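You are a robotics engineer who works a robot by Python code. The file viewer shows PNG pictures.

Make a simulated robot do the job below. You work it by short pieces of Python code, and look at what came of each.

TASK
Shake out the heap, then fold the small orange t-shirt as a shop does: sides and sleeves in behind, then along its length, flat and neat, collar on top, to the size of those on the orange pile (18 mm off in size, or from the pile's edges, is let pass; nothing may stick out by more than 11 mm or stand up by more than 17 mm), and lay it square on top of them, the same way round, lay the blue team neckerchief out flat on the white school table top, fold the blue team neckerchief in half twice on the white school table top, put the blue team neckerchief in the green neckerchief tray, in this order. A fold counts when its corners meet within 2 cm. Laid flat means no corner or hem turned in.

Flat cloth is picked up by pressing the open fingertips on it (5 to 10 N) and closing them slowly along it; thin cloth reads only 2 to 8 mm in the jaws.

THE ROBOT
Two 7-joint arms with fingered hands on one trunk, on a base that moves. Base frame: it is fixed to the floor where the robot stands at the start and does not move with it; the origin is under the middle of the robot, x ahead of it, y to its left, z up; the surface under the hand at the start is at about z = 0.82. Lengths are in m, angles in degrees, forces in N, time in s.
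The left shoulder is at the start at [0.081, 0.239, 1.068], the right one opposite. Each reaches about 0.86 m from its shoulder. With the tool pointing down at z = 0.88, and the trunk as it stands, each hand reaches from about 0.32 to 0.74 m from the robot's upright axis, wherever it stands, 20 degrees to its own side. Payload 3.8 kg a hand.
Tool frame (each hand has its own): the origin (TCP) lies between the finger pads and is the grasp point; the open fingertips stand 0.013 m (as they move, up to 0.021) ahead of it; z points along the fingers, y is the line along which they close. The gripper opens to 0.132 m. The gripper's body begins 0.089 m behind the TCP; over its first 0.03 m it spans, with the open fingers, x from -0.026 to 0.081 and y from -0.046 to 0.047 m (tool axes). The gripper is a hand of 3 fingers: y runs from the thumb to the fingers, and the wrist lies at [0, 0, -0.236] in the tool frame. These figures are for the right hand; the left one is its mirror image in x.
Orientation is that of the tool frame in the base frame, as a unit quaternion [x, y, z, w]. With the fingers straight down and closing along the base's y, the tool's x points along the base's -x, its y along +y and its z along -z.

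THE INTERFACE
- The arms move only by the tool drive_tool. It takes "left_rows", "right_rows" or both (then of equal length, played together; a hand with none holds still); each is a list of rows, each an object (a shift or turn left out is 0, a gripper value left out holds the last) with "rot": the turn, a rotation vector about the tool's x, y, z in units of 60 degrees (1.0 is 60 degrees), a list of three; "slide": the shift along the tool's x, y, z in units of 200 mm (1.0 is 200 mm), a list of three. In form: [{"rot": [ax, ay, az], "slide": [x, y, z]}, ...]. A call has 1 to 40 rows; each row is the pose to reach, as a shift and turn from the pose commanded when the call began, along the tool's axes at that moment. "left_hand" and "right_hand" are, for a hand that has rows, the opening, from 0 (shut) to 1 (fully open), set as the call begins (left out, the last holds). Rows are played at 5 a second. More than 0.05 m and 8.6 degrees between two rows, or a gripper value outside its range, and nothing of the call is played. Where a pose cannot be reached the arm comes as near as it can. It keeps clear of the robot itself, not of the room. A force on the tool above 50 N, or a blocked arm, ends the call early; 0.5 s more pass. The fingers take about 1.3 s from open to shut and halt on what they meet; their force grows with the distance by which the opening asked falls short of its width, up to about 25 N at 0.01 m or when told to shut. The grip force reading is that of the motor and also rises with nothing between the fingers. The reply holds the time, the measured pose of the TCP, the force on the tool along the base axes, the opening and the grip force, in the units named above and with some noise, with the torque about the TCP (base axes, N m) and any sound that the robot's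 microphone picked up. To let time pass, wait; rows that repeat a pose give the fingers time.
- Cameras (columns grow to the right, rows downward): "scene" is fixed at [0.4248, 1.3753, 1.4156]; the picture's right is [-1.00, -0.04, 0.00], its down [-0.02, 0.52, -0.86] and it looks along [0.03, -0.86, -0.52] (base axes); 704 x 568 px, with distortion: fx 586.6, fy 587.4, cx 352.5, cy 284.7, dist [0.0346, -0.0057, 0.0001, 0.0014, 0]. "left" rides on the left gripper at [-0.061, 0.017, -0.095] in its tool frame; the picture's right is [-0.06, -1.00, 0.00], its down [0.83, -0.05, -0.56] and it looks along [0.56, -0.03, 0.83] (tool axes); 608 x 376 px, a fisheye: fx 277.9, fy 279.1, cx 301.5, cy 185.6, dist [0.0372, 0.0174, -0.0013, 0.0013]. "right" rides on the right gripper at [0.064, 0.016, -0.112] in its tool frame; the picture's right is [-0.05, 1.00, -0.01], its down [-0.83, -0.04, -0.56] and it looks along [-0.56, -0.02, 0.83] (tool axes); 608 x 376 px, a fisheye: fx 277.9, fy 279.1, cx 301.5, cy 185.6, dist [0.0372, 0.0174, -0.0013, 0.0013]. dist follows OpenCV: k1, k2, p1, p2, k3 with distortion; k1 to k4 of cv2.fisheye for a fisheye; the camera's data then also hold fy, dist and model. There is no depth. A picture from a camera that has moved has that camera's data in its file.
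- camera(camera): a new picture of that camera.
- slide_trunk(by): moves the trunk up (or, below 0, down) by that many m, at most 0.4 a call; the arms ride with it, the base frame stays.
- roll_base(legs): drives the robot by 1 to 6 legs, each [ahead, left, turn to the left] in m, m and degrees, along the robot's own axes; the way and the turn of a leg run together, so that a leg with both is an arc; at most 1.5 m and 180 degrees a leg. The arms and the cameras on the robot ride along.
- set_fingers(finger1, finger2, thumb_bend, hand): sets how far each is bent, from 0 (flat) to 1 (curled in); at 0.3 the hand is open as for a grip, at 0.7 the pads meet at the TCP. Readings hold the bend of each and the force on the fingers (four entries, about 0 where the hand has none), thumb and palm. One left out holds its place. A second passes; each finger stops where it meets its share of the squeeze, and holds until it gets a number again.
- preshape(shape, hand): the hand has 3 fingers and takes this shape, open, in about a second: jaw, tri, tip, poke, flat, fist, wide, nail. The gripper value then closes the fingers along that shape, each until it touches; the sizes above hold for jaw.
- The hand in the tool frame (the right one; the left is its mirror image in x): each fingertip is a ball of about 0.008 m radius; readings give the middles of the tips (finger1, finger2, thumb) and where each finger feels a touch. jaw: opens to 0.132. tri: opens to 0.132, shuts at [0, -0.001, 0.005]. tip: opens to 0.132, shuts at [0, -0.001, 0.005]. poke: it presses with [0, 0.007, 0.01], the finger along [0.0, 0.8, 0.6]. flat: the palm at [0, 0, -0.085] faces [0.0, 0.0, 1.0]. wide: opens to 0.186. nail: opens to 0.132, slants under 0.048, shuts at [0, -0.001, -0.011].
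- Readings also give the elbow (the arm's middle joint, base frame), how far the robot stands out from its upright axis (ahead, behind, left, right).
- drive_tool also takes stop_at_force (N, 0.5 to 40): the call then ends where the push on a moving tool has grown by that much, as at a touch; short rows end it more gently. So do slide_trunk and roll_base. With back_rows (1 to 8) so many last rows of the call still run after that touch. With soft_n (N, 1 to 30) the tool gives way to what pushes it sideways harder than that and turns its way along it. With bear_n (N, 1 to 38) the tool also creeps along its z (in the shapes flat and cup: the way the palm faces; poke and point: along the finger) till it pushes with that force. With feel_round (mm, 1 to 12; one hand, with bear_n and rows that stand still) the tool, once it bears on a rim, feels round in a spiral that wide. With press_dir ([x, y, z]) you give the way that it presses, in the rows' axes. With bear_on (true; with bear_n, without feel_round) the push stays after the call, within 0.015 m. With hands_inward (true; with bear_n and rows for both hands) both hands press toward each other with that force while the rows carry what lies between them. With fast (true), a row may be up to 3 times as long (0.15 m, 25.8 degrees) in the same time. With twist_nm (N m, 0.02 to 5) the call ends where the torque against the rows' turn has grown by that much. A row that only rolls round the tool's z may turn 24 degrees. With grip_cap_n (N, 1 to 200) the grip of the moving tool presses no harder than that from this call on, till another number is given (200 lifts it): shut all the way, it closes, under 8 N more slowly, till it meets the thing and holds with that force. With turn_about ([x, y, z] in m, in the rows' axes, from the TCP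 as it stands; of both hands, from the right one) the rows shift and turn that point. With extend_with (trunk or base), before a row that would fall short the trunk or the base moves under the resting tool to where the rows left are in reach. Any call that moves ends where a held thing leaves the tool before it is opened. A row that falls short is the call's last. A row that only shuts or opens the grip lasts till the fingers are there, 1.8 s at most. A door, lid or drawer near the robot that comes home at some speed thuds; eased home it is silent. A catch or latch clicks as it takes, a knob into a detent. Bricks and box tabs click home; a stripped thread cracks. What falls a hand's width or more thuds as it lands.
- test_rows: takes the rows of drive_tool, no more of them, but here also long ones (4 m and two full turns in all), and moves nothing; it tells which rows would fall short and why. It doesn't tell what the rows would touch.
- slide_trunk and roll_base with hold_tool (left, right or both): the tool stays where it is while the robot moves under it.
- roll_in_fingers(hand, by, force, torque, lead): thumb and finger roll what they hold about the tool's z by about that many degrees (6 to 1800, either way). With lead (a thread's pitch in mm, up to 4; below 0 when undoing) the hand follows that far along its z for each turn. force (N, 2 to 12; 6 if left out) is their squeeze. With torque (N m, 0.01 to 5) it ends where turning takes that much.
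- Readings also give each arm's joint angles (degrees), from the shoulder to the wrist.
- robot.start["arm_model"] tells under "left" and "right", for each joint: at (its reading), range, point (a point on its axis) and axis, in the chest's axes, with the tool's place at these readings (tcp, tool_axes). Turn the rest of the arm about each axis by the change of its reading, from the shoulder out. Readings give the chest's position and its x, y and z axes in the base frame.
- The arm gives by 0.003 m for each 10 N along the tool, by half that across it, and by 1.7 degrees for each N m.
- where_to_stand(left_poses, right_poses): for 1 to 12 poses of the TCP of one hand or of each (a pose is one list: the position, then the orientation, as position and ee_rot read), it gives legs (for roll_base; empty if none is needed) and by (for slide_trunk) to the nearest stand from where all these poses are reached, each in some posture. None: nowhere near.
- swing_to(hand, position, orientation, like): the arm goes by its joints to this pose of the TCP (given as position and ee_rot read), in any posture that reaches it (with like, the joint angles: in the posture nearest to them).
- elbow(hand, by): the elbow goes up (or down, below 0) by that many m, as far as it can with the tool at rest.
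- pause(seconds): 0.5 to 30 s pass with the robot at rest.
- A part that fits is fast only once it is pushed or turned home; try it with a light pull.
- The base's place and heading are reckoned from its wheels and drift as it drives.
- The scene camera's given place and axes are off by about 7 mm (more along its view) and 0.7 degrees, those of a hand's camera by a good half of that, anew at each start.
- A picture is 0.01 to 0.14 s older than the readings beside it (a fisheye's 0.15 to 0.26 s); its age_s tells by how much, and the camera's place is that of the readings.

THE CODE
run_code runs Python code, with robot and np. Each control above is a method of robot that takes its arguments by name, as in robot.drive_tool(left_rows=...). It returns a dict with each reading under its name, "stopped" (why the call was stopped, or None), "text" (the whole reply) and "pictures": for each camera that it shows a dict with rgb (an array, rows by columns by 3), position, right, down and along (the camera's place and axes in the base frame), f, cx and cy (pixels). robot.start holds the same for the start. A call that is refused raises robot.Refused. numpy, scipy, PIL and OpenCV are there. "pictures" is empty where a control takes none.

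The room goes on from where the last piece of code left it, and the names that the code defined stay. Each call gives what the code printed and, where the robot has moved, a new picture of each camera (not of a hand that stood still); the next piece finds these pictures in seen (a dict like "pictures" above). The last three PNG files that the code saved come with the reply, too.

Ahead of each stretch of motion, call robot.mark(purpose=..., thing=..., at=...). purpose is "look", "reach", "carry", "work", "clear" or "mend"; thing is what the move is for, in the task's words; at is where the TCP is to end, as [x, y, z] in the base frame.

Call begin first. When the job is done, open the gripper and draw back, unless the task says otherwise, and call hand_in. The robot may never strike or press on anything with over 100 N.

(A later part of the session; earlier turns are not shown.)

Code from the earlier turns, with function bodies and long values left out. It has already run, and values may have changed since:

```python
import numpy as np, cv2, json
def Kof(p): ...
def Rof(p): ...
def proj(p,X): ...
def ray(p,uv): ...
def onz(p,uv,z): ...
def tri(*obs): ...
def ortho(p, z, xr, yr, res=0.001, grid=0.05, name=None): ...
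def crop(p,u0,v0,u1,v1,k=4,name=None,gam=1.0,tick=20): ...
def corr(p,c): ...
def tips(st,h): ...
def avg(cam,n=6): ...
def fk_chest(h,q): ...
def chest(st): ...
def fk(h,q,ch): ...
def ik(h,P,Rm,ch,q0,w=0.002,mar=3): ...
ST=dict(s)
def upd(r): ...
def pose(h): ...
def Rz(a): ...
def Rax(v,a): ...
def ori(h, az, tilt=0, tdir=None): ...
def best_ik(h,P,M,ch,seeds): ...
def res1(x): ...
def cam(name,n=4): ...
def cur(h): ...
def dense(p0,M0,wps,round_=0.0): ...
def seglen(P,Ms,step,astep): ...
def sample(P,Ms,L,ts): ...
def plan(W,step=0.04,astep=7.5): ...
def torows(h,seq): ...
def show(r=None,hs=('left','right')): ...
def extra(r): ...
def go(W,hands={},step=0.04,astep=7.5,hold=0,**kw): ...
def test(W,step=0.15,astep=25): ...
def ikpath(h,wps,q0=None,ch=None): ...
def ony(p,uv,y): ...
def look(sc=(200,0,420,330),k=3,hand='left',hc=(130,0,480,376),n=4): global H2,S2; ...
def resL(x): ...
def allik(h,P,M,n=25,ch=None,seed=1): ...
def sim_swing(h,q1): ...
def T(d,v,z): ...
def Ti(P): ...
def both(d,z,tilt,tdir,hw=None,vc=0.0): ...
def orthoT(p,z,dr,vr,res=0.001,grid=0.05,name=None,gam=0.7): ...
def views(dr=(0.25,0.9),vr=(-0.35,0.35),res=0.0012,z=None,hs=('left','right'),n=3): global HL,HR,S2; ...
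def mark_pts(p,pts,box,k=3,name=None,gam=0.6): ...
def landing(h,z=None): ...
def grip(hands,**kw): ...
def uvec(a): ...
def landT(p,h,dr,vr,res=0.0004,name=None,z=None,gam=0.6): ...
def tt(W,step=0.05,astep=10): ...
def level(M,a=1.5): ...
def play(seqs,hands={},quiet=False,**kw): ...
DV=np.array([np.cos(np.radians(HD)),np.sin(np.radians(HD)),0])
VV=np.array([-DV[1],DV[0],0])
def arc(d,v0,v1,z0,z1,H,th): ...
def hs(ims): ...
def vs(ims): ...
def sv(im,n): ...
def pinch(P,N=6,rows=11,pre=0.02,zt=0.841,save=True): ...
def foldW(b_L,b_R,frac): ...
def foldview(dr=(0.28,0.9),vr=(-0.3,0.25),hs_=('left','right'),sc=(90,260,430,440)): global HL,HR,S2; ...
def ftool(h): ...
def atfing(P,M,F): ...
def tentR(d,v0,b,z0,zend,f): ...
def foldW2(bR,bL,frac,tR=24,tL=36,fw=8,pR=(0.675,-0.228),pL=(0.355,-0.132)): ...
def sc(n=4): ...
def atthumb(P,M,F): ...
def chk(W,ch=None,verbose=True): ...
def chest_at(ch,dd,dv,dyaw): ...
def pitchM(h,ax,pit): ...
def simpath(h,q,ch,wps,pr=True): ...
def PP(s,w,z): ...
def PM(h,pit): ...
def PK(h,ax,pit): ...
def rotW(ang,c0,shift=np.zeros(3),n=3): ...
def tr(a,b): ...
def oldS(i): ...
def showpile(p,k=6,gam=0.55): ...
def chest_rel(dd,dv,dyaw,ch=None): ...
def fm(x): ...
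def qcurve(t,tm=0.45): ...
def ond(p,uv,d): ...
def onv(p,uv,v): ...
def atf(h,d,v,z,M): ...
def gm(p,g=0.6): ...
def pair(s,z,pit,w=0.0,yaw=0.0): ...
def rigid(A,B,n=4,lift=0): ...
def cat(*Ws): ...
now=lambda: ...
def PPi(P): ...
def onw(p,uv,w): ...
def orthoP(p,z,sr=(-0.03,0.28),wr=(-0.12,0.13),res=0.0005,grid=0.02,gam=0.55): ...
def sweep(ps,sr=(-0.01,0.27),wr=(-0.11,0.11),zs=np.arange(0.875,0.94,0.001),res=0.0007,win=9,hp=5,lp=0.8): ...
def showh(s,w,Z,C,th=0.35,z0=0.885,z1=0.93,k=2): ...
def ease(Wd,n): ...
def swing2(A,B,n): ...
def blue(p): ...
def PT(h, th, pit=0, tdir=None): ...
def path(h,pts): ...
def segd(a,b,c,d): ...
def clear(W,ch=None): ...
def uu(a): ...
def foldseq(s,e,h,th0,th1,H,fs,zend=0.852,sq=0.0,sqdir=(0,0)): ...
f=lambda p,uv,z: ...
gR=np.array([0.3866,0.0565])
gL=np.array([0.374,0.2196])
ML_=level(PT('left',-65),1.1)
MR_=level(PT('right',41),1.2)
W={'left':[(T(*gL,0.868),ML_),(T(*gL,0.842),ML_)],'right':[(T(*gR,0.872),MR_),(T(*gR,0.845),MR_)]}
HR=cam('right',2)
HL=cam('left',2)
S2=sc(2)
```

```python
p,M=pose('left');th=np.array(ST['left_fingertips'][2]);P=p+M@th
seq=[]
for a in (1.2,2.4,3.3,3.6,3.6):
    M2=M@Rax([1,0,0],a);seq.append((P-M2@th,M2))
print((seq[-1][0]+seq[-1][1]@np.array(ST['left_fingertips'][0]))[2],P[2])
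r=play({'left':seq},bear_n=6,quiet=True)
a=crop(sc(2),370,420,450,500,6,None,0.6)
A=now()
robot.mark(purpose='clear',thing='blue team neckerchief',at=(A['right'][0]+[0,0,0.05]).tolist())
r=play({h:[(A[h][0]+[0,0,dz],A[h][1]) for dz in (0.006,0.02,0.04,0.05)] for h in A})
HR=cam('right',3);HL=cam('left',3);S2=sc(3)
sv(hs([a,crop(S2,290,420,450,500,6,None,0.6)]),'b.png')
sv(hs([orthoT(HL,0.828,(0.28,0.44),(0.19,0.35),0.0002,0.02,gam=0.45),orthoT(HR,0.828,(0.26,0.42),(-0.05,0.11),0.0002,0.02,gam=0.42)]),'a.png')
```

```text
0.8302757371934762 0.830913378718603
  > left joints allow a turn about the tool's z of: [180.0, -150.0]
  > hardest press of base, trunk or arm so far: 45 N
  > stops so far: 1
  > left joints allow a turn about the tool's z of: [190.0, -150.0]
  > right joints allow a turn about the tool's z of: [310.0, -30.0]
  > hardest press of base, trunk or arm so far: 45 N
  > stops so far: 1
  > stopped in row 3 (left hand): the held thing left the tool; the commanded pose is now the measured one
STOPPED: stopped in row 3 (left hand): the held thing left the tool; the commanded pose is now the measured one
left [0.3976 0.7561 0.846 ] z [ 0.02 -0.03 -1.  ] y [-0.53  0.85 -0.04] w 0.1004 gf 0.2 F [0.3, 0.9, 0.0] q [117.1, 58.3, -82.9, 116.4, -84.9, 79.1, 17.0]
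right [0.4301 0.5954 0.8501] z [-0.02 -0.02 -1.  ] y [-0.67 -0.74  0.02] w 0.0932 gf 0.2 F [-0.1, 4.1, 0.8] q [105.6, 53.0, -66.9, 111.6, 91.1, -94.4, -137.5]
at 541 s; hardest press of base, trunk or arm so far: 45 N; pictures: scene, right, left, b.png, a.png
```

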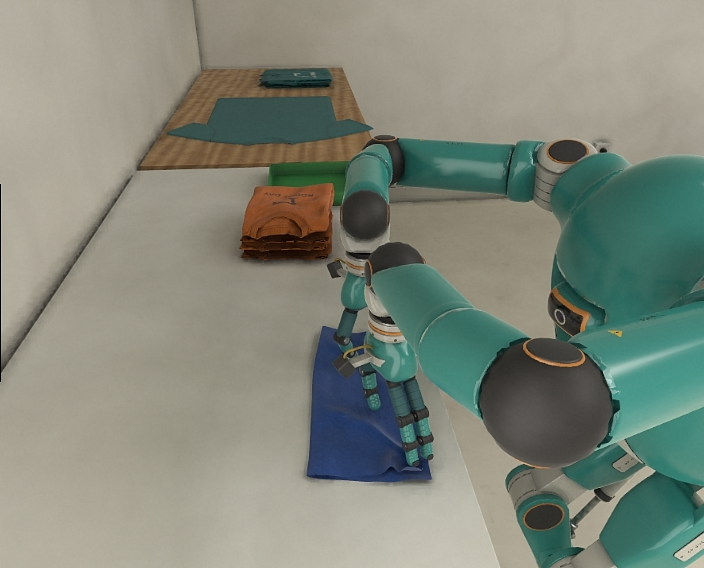

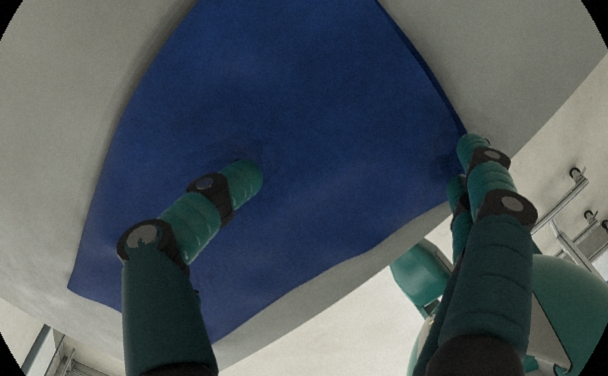

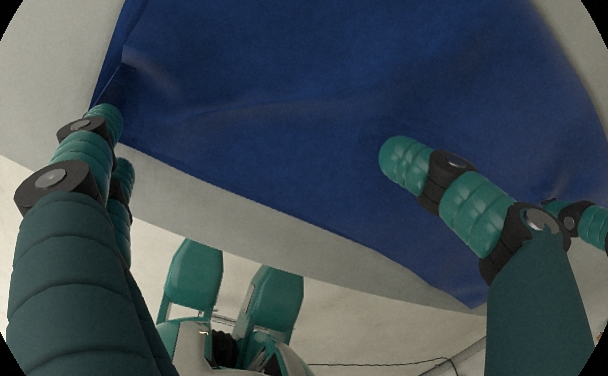

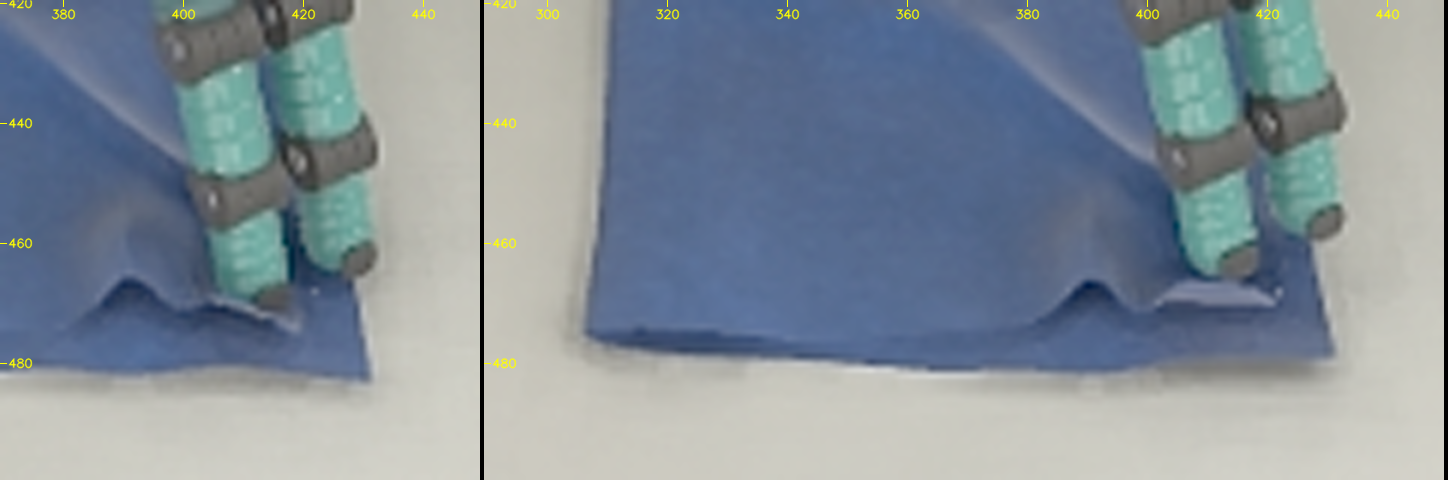

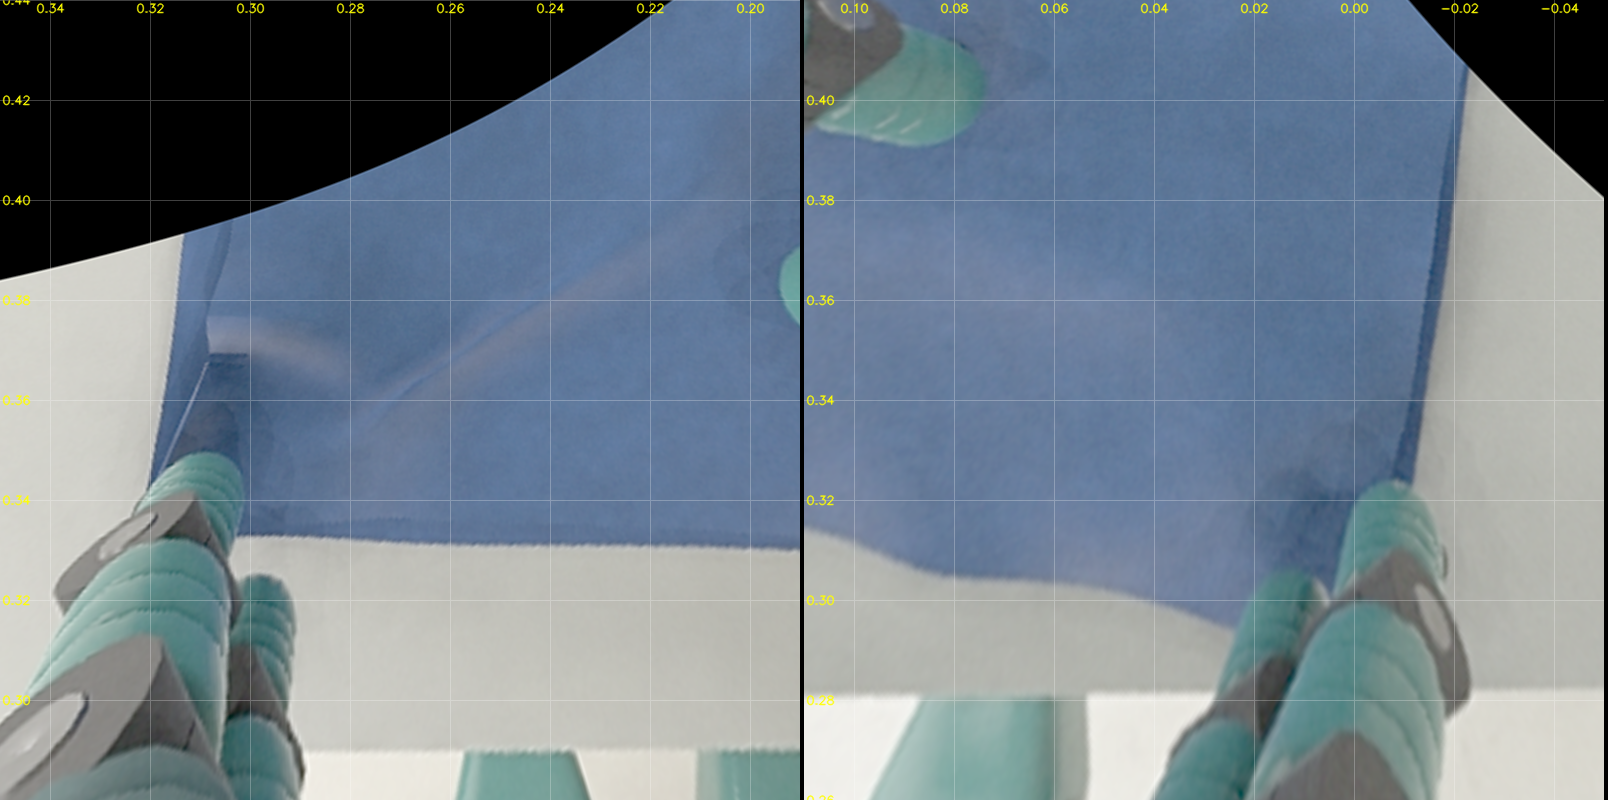

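```python
A=now()
W={'left':[(A['left'][0]+[0,0,0.025],A['left'][1]),(T(0.40,0.23,0.915),PT('left',-55))],'right':[(A['right'][0]+[0,0,0.025],A['right'][1]),(T(0.37,0.01,0.915),PT('right',10))]}
if chk(W):
    robot.mark(purpose='clear',thing='blue team neckerchief',at=T(0.37,0.01,0.915).tolist())
    r=go({h:w[:1] for h,w in W.items()},quiet=True,step=0.03)
    r=go({h:w[1:] for h,w in W.items()},{'left':0.04,'right':0.04})
    HR=cam('right',3);HL=cam('left',3);S2=sc(3)
    crop(S2,290,310,450,500,6,'b.png',0.6)
    sv(hs([orthoT(HL,0.827,(0.26,0.52),(-0.06,0.35),0.00045,0.02,gam=0.45),orthoT(HR,0.827,(0.26,0.52),(-0.06,0.35),0.00045,0.02,gam=0.42)]),'a.png')
```

```text
left ok margins [ 46.  82.  66.  28.  83.  28. 152.] q4max 116 |q6|min 82 elbow zmin 1.139 err 0.0 end [124.  59. -80. 108. -76.  87.  20.]
right ok margins [60. 77. 82. 25. 64. 18. 38.] q4max 119 |q6|min 97 elbow zmin 1.083 err 0.0 end [ 110.   64.  -62.  119.  100.  -97. -108.]
  > left joints allow a turn about the tool's z of: [190.0, -160.0]
  > right joints allow a turn about the tool's z of: [310.0, -30.0]
  > hardest press of base, trunk or arm so far: 45 N
  > stops so far: 1
  > left joints allow a turn about the tool's z of: [190.0, -180.0]
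  > right joints allow a turn about the tool's z of: [280.0, -60.0]
  > hardest press of base, trunk or arm so far: 45 N
  > stops so far: 1
left [0.4212 0.7695 0.9142] z [ 0. -0. -1.] y [-0.67  0.75 -0.  ] w 0.054 gf 0.5 F [0.3, 0.6, 0.1] q [123.4, 59.0, -79.5, 108.5, -76.2, 87.5, 20.0]
right [0.4188 0.5479 0.9148] z [ 0.  0. -1.] y [-0.96 -0.3  -0.  ] w 0.0661 gf 0.1 F [0.1, 3.4, 0.3] q [109.7, 64.0, -62.0, 118.5, 100.0, -97.1, -108.3]
at 543 s; hardest press of base, trunk or arm so far: 45 N; pictures: scene, right, left, b.png, a.png
```

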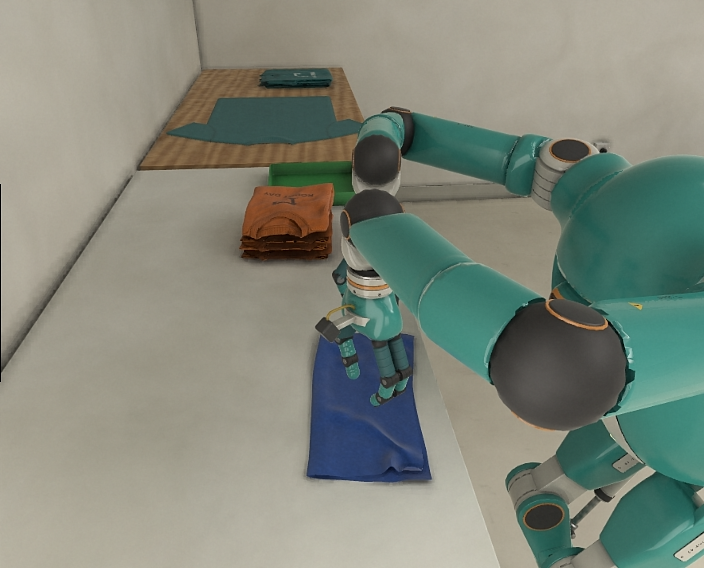

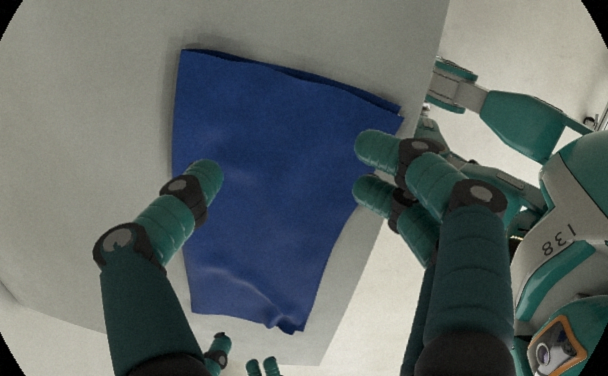

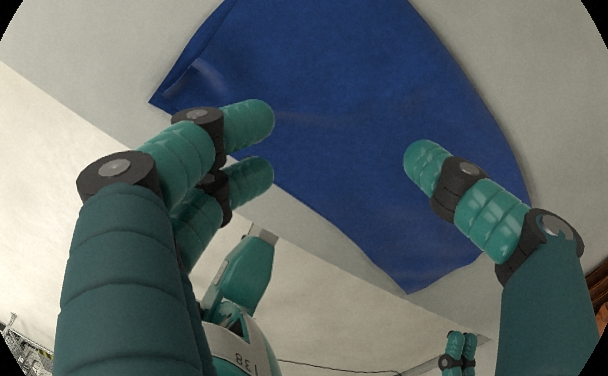

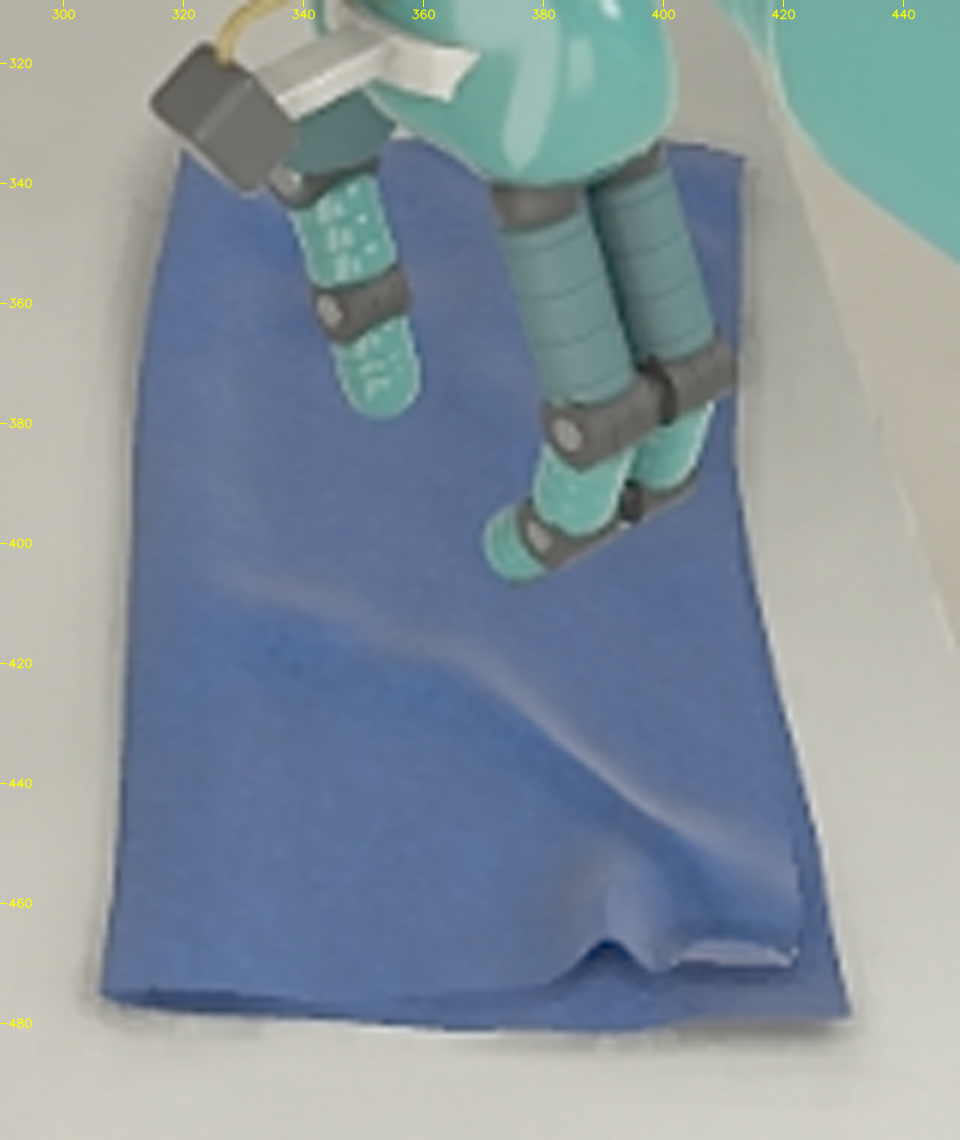

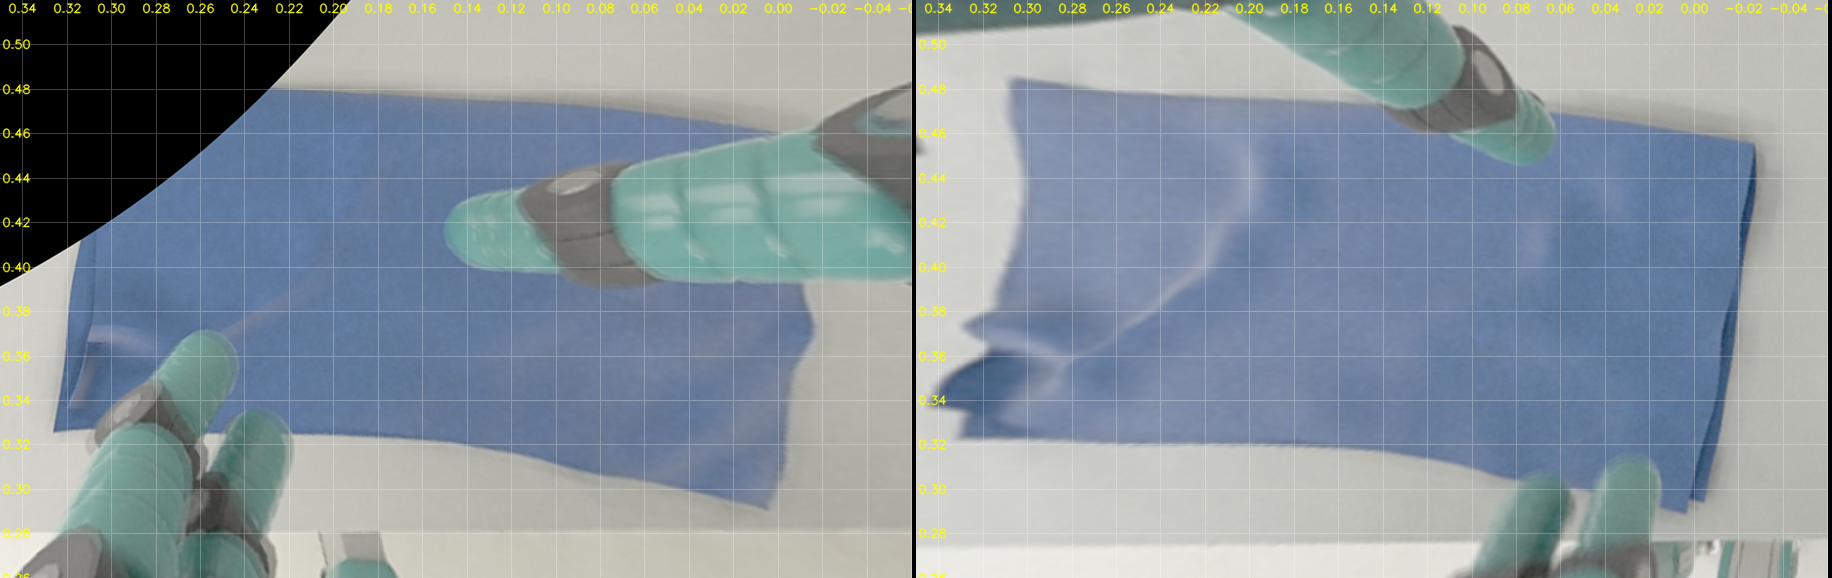

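```python
gL=np.array([0.3946,0.271]);gR=np.array([0.39,0.12])
ML_=level(PT('left',-30),0.8);MR_=level(PT('right',10),1.2)
W={'left':[(T(*gL,0.87),ML_),(T(*gL,0.842),ML_)],'right':[(T(*gR,0.875),MR_),(T(*gR,0.845),MR_)]}
if chk(W):
    robot.mark(purpose='mend',thing='blue team neckerchief',at=T(*gL,0.837).tolist())
    r=go(W,{'left':0.016,'right':0.04},step=0.02,quiet=True)
    r=play({h:[cur(h)]*5 for h in W},bear_n=6)
    a=crop(sc(2),350,410,450,500,6,None,0.6)
    r=upd(robot.set_fingers(finger1=0.29,finger2=0.29,hand='left'))
    b=crop(sc(2),350,410,450,500,6,None,0.6);print(ST['left_fingertips'],ST['left_ft_force'])
    r=upd(robot.pause(seconds=0.8));print(ST['left_fingertips'],ST['left_ft_force'])
    c=crop(sc(2),350,410,450,500,6,None,0.6)
    sv(hs([a,b,c]),'b.png');HL=cam('left',2);crop(HL,20,20,420,280,3,'a.png',0.45)
```

```text
left ok margins [ 48.  83.  62.  31.  81.  29. 129.] q4max 113 |q6|min 81 elbow zmin 1.127 err 0.0 end [117.  64. -85. 113. -83.  81.  43.]
right ok margins [58. 66. 77. 29. 66. 18. 66.] q4max 115 |q6|min 93 elbow zmin 1.068 err 0.0 end [ 110.   43.  -70.  104.   91.  -93. -104.]
  > left joints allow a turn about the tool's z of: [210.0, -130.0]
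  > right joints allow a turn about the tool's z of: [270.0, -60.0]
  > hardest press of base, trunk or arm so far: 45 N
  > stops so far: 1
  > left joints allow a turn about the tool's z of: [210.0, -130.0]
  > right joints allow a turn about the tool's z of: [280.0, -60.0]
  > hardest press of base, trunk or arm so far: 45 N
  > stops so far: 1
left [0.4119 0.809  0.8358] z [-0.01  0.   -1.  ] y [-0.92  0.39  0.01] w 0.0166 gf 0.1 F [0.2, 0.6, 6.5] q [115.6, 63.4, -85.3, 113.0, -84.0, 79.6, 43.1]
right [0.4254 0.6578 0.8381] z [-0.02 -0.   -1.  ] y [-0.96 -0.29  0.02] w 0.0399 gf 0.1 F [0.7, 2.8, 5.7] q [107.6, 42.5, -69.4, 103.8, 88.9, -93.0, -103.8]
[[-0.012, 0.0499, 0.0068], [0.0129, 0.0581, 0.007], [0.0001, -0.0168, 0.0038]] [3.1, -2.7, 6.8]
[[-0.0118, 0.0607, 0.007], [0.0123, 0.0758, 0.0042], [0.0001, -0.0168, 0.0038]] [1.3, -1.4, 5.4]
at 549 s; hardest press of base, trunk or arm so far: 45 N; pictures: scene, right, left, b.png, a.png
```

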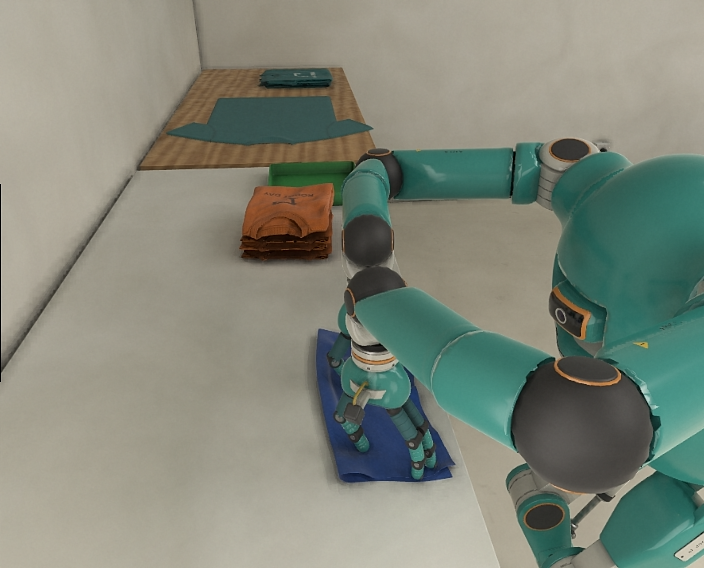

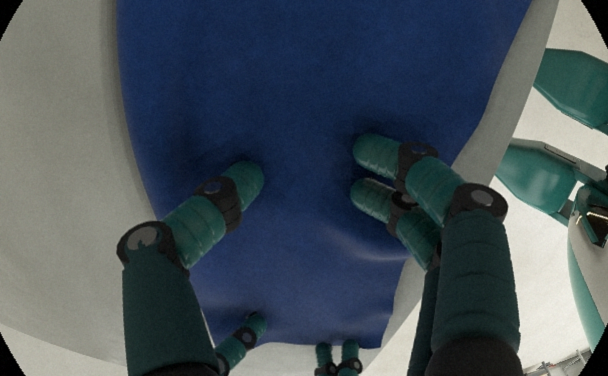

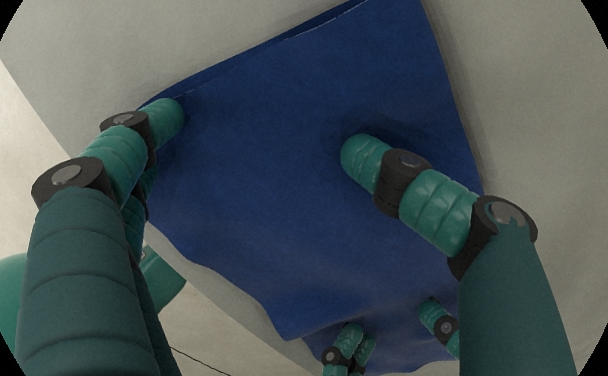

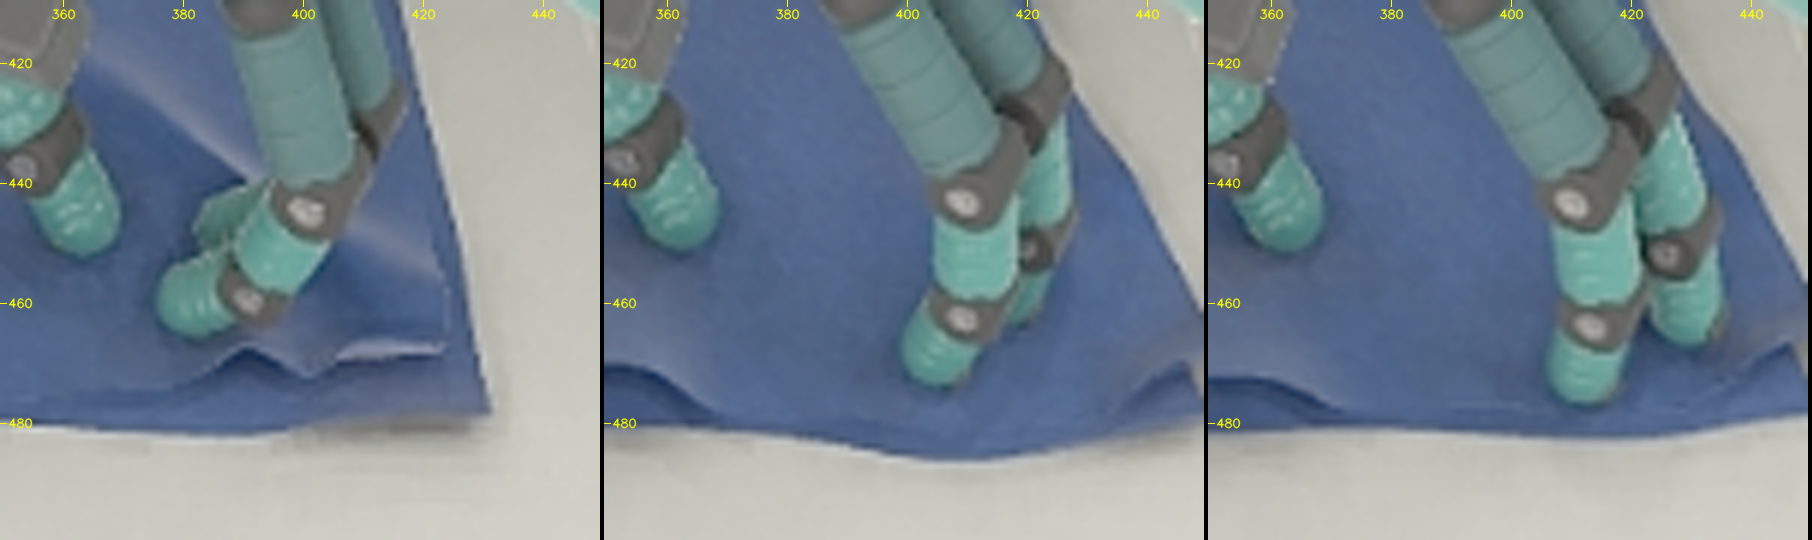

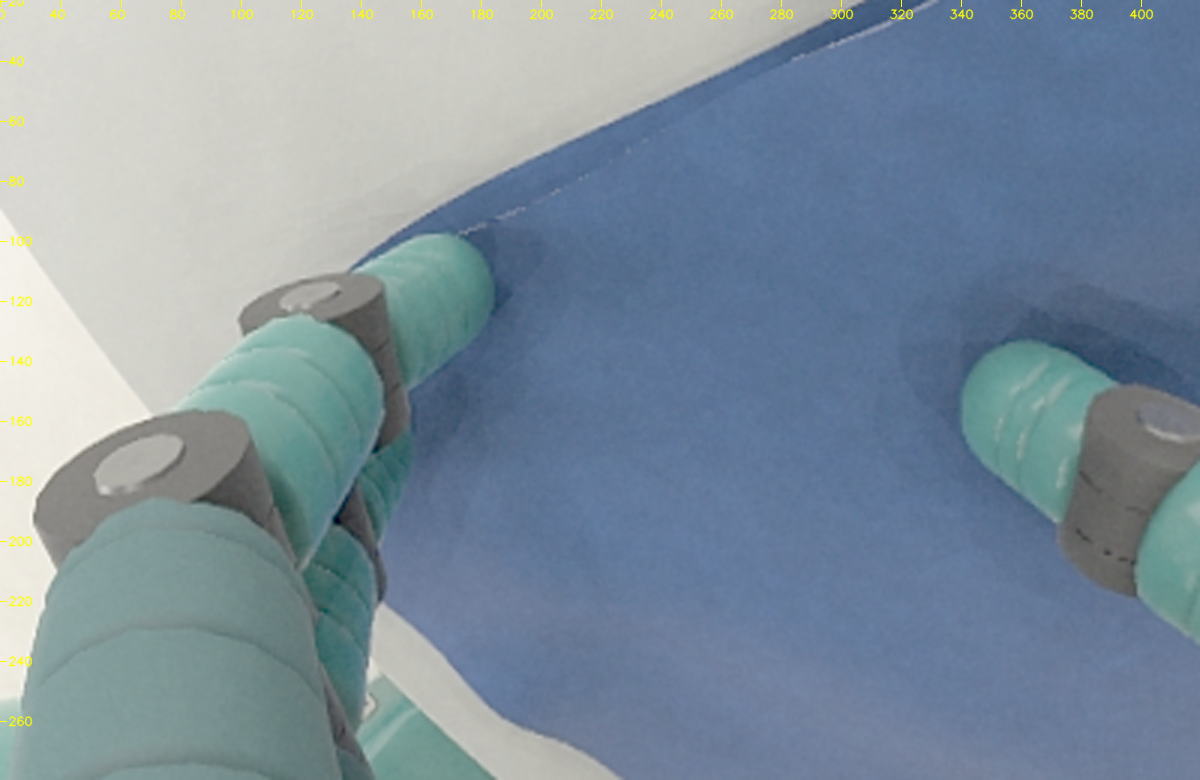

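```python
def lift(hs_,dzs=(0.005,0.018,0.04,0.06)):
    A=now();z0={h:A[h][0][2] for h in hs_}
    r=play({h:[(A[h][0]+[0,0,dz],A[h][1]) for dz in dzs] for h in hs_},quiet=True)
    if r['stopped']:
        r=go({h:[(A[h][0]+[0,0,dzs[-1]],A[h][1])] for h in hs_},quiet=True,step=0.025)
    return r
robot.mark(purpose='clear',thing='blue team neckerchief',at=(pose('left')[0]+[0,0,0.07]).tolist())
r=lift(['left','right'],(0.005,0.018,0.045,0.07))
HR=cam('right',3);HL=cam('left',3);S2=sc(3)
crop(S2,300,310,470,500,6,'b.png',0.6)
sv(hs([orthoT(HL,0.827,(0.25,0.51),(-0.06,0.35),0.00045,0.02,gam=0.45),orthoT(HR,0.827,(0.25,0.51),(-0.06,0.35),0.00045,0.02,gam=0.42)]),'a.png')
```

```text
> left joints allow a turn about the tool's z of: [210.0, -130.0]
  > right joints allow a turn about the tool's z of: [270.0, -60.0]
  > hardest press of base, trunk or arm so far: 45 N
  > stops so far: 1
  > stopped in row 4 (left hand): the held thing left the tool; the commanded pose is now the measured one
  > left joints allow a turn about the tool's z of: [210.0, -130.0]
  > right joints allow a turn about the tool's z of: [280.0, -60.0]
  > hardest press of base, trunk or arm so far: 45 N
  > stops so far: 1
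at 551 s; hardest press of base, trunk or arm so far: 45 N; pictures: scene, right, left, b.png, a.png
```

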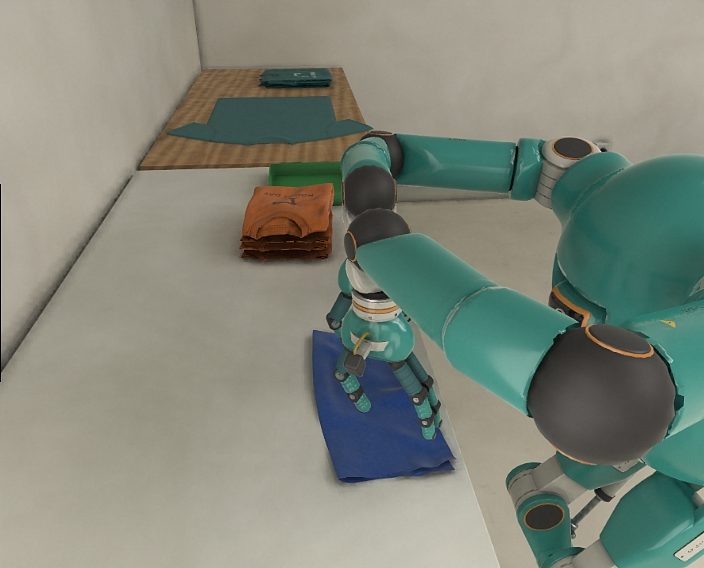

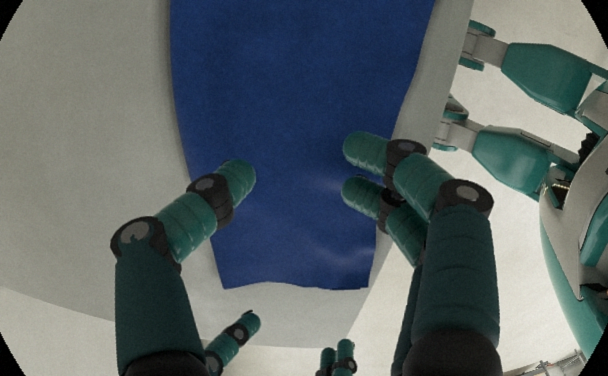

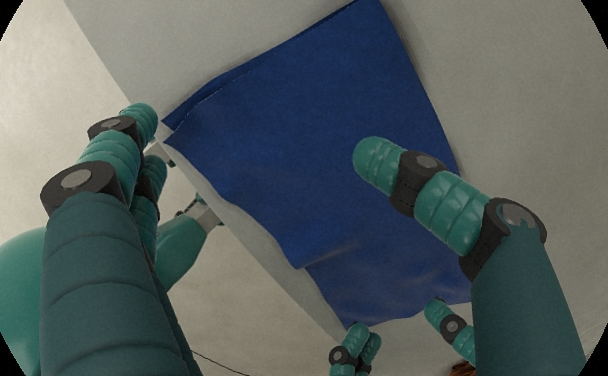

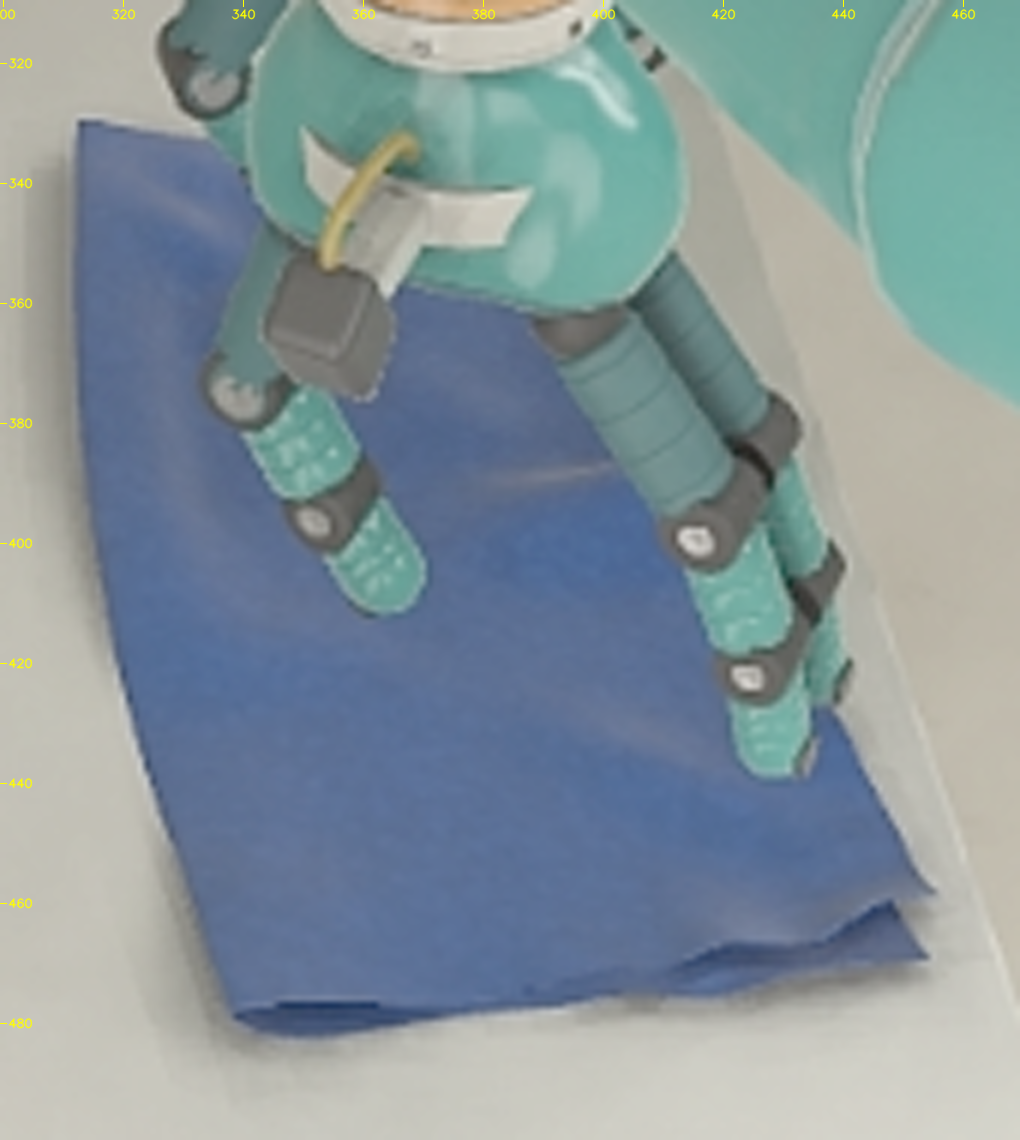

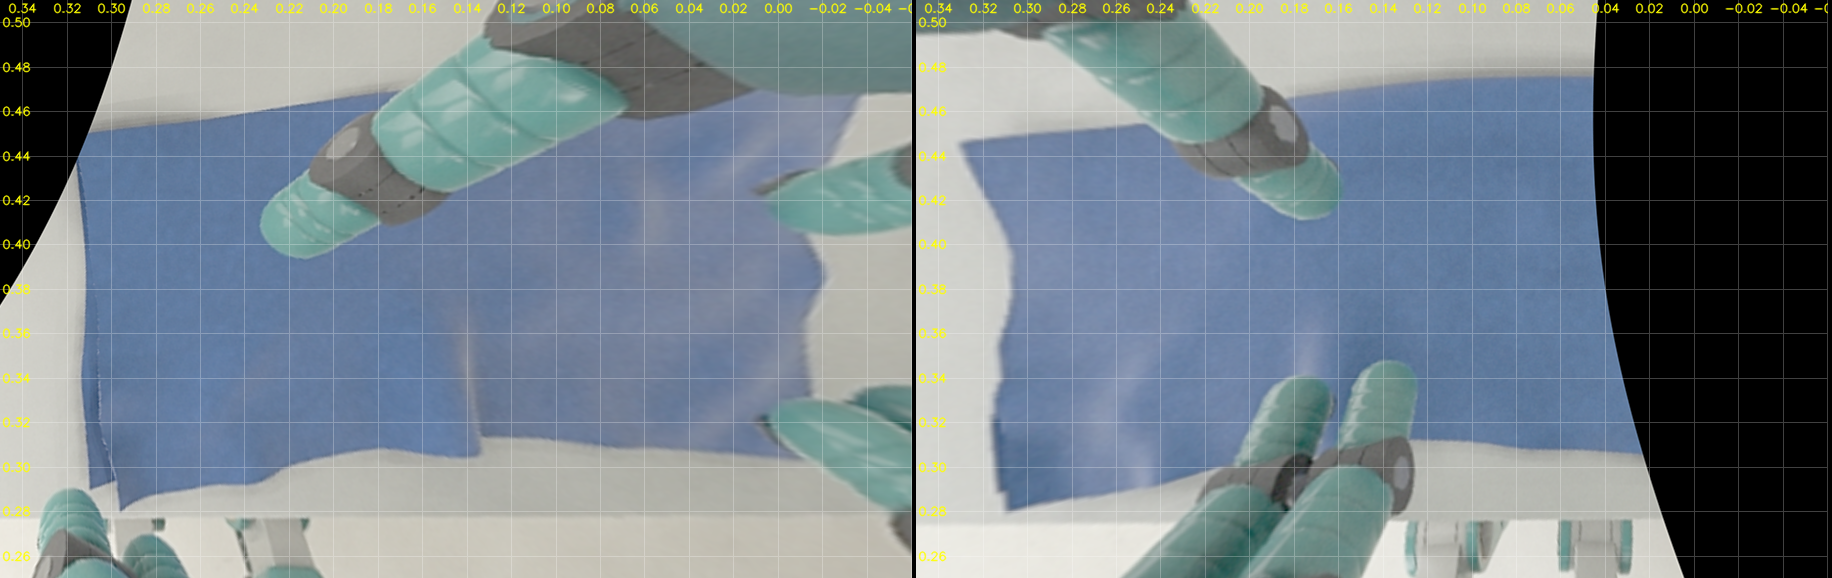

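```python
f2=lambda p,uv,z: Ti(np.ravel(onz(p,uv,z)))[:2].round(4)
print('upper',Ti(tri((S2,(455.5,458.5)),(HL,(164,142)))[0]),'lower',Ti(tri((S2,(454.5,469.5)),(HL,(161,121)))[0]))
print('fold ends',f2(S2,(338,479),0.827),f2(S2,(313,330),0.829))
gL=np.array([0.3235,0.255]);gR=np.array([0.33,0.02])
ML_=level(PT('left',-60),0);MR_=level(PT('right',-135),1.5)
W={'left':[(T(0.36,0.27,0.895),PT('left',-40)),(T(0.335,0.26,0.88),PT('left',-52)),(T(*gL,0.866),ML_)],'right':[(T(0.385,0.075,0.905),PT('right',-40)),(T(0.36,0.04,0.89),PT('right',-90)),(T(*gR,0.87),MR_)]}
if chk(W):
    robot.mark(purpose='mend',thing='blue team neckerchief',at=T(*gR,0.84).tolist())
    r=go(W,{'left':0.03,'right':0.036},astep=8.4)
    HR=cam('right',3);HL=cam('left',3);S2=sc(3)
    sv(hs([landT(HL,'left',(0.26,0.40),(0.2,0.34),0.00018,z=0.827,gam=0.45),landT(HR,'right',(0.26,0.40),(-0.05,0.09),0.00018,z=0.827,gam=0.42)]),'a.png')
    for h,p in (('left',HL),('right',HR)): print([np.round(proj(p,t)) for t in tips(ST,h)])
```

```text
upper [0.2933 0.2981 0.8395] lower [0.297  0.3104 0.8329]
fold ends [0.4499 0.3091] [ 0.4705 -0.0274]
left ok margins [ 49.  80.  67.  16.  82.  28. 131.] q4max 128 |q6|min 83 elbow zmin 1.136 err 0.0 end [117.  65. -80. 128. -82.  83.  27.]
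right ok margins [57. 68. 80. 15. 67. 16. 78.] q4max 129 |q6|min 90 elbow zmin 1.095 err 0.0 end [107.  64. -67. 129.  95. -90.  45.]
  > left joints allow a turn about the tool's z of: [200.0, -140.0]
  > right joints allow a turn about the tool's z of: [120.0, -210.0]
  > hardest press of base, trunk or arm so far: 45 N
  > stops so far: 1
left [0.3422 0.7847 0.8662] z [-0. -0. -1.] y [-0.6  0.8  0. ] w 0.0283 gf 0.0 F [0.4, 0.2, 0.4] q [117.2, 65.4, -80.2, 127.9, -82.1, 82.5, 26.5]
right [0.3774 0.5523 0.8698] z [ 0.01  0.02 -1.  ] y [0.62 0.78 0.03] w 0.037 gf 0.1 F [2.8, -5.0, -0.8] q [107.7, 64.5, -68.0, 128.8, 94.7, -89.2, 45.6]
[array([[267., 117.]]), array([[270., 175.]]), array([[392., 156.]])]
[array([[358., 153.]]), array([[355., 194.]]), array([[246., 182.]])]
at 555 s; hardest press of base, trunk or arm so far: 45 N; pictures: scene, right, left, a.png
```

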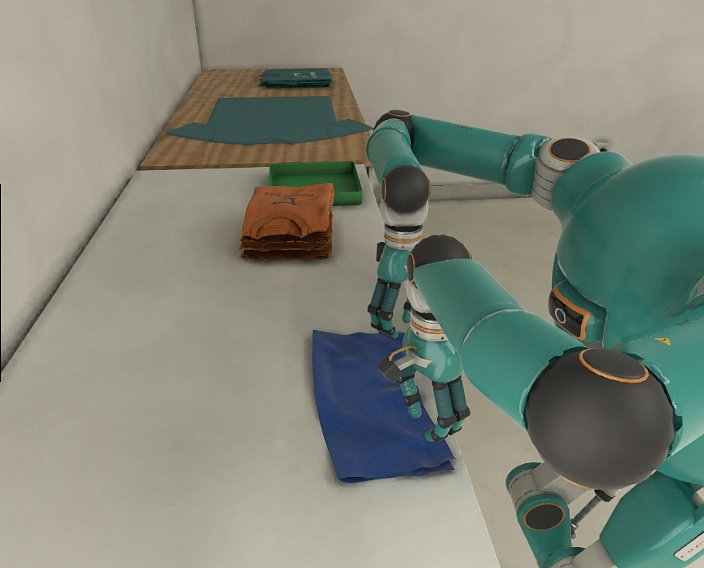

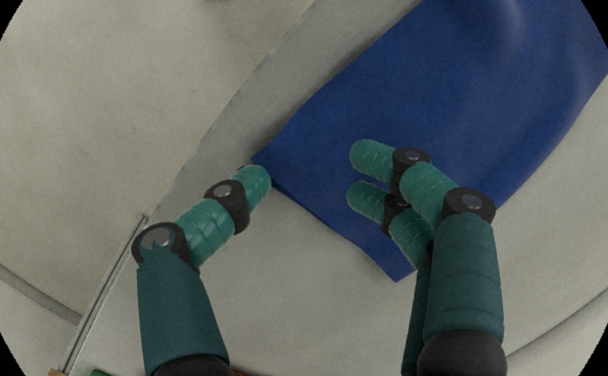

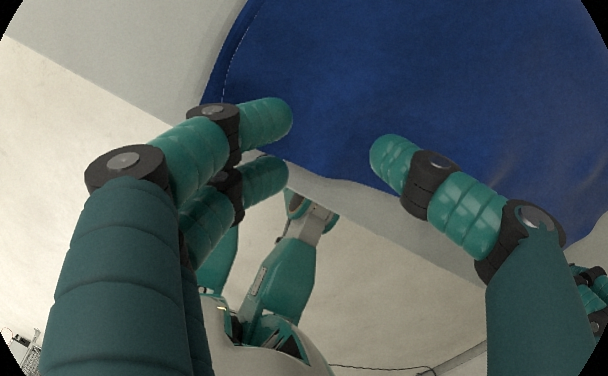

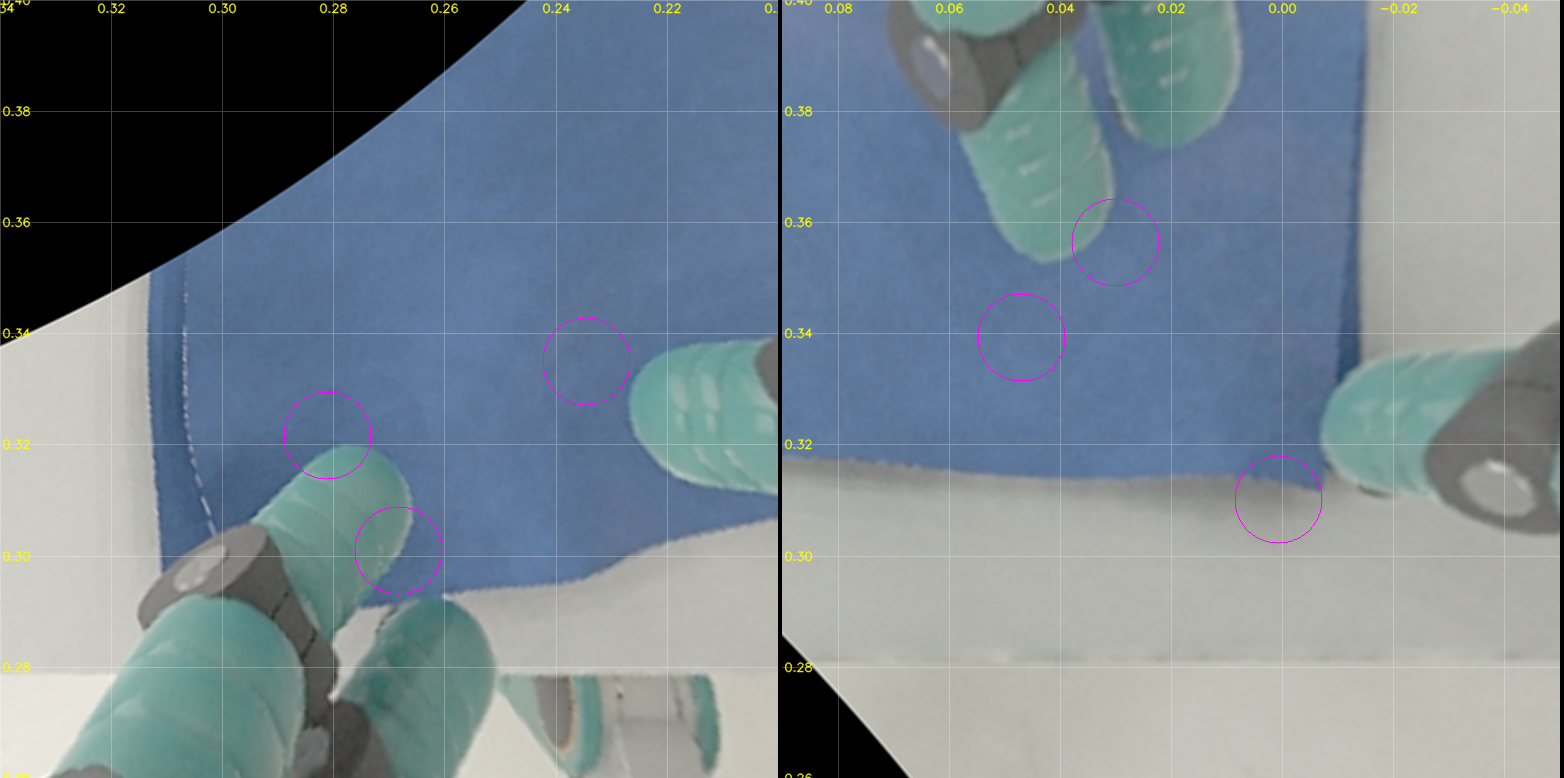

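```python
gR=np.array([0.342,0.022]);gL=np.array([0.332,0.255])
W={'left':[(T(*gL,0.852),ML_),(T(*gL,0.841),ML_)],'right':[(T(*gR,0.856),MR_),(T(*gR,0.843),MR_)]}
robot.mark(purpose='mend',thing='blue team neckerchief',at=T(*gR,0.838).tolist())
r=go(W,step=0.012,quiet=True)
r=play({h:[cur(h)]*5 for h in W},bear_n=3,quiet=True)
print({h:(ST[h+'_ft_force'],ST[h+'_position'][2]) for h in W})
A=now();n=8
seq={'left':[(A['left'][0]+(0.012*DV+0.024*VV)*min(1,(k+1)/6),Rz(-5*min(1,(k+1)/6))@A['left'][1]) for k in range(n)],'right':[A['right']]*n}
r=play(seq,bear_n=3)
HR=cam('right',3);HL=cam('left',3);S2=sc(3)
crop(S2,300,310,470,500,6,'b.png',0.6)
sv(hs([crop(HL,100,20,500,300,2,None,0.45),crop(HR,160,20,560,300,2,None,0.42)]),'a.png')
```

```text
> left joints allow a turn about the tool's z of: [190.0, -140.0]
  > right joints allow a turn about the tool's z of: [130.0, -210.0]
  > hardest press of base, trunk or arm so far: 45 N
  > stops so far: 1
  > left joints allow a turn about the tool's z of: [190.0, -140.0]
  > right joints allow a turn about the tool's z of: [130.0, -210.0]
  > hardest press of base, trunk or arm so far: 45 N
  > stops so far: 1
{'left': ([0.4, 1.2, 3.1], 0.8364), 'right': ([3.1, -5.4, 2.6], 0.8379)}
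  > left joints allow a turn about the tool's z of: [180.0, -150.0]
  > right joints allow a turn about the tool's z of: [130.0, -210.0]
  > hardest press of base, trunk or arm so far: 45 N
  > stops so far: 1
left [0.3606 0.8114 0.8353] z [-0.  0. -1.] y [-0.54  0.84  0.  ] w 0.0267 gf 1.2 F [0.0, 0.8, 1.8] q [113.6, 67.8, -83.3, 125.2, -86.4, 79.8, 16.2]
right [0.3893 0.5569 0.8379] z [ 0.01  0.02 -1.  ] y [0.61 0.79 0.03] w 0.0367 gf 0.0 F [3.2, -4.6, 2.8] q [104.3, 62.6, -70.3, 126.2, 89.7, -87.3, 43.3]
at 560 s; hardest press of base, trunk or arm so far: 45 N; pictures: scene, right, left, b.png, a.png
```

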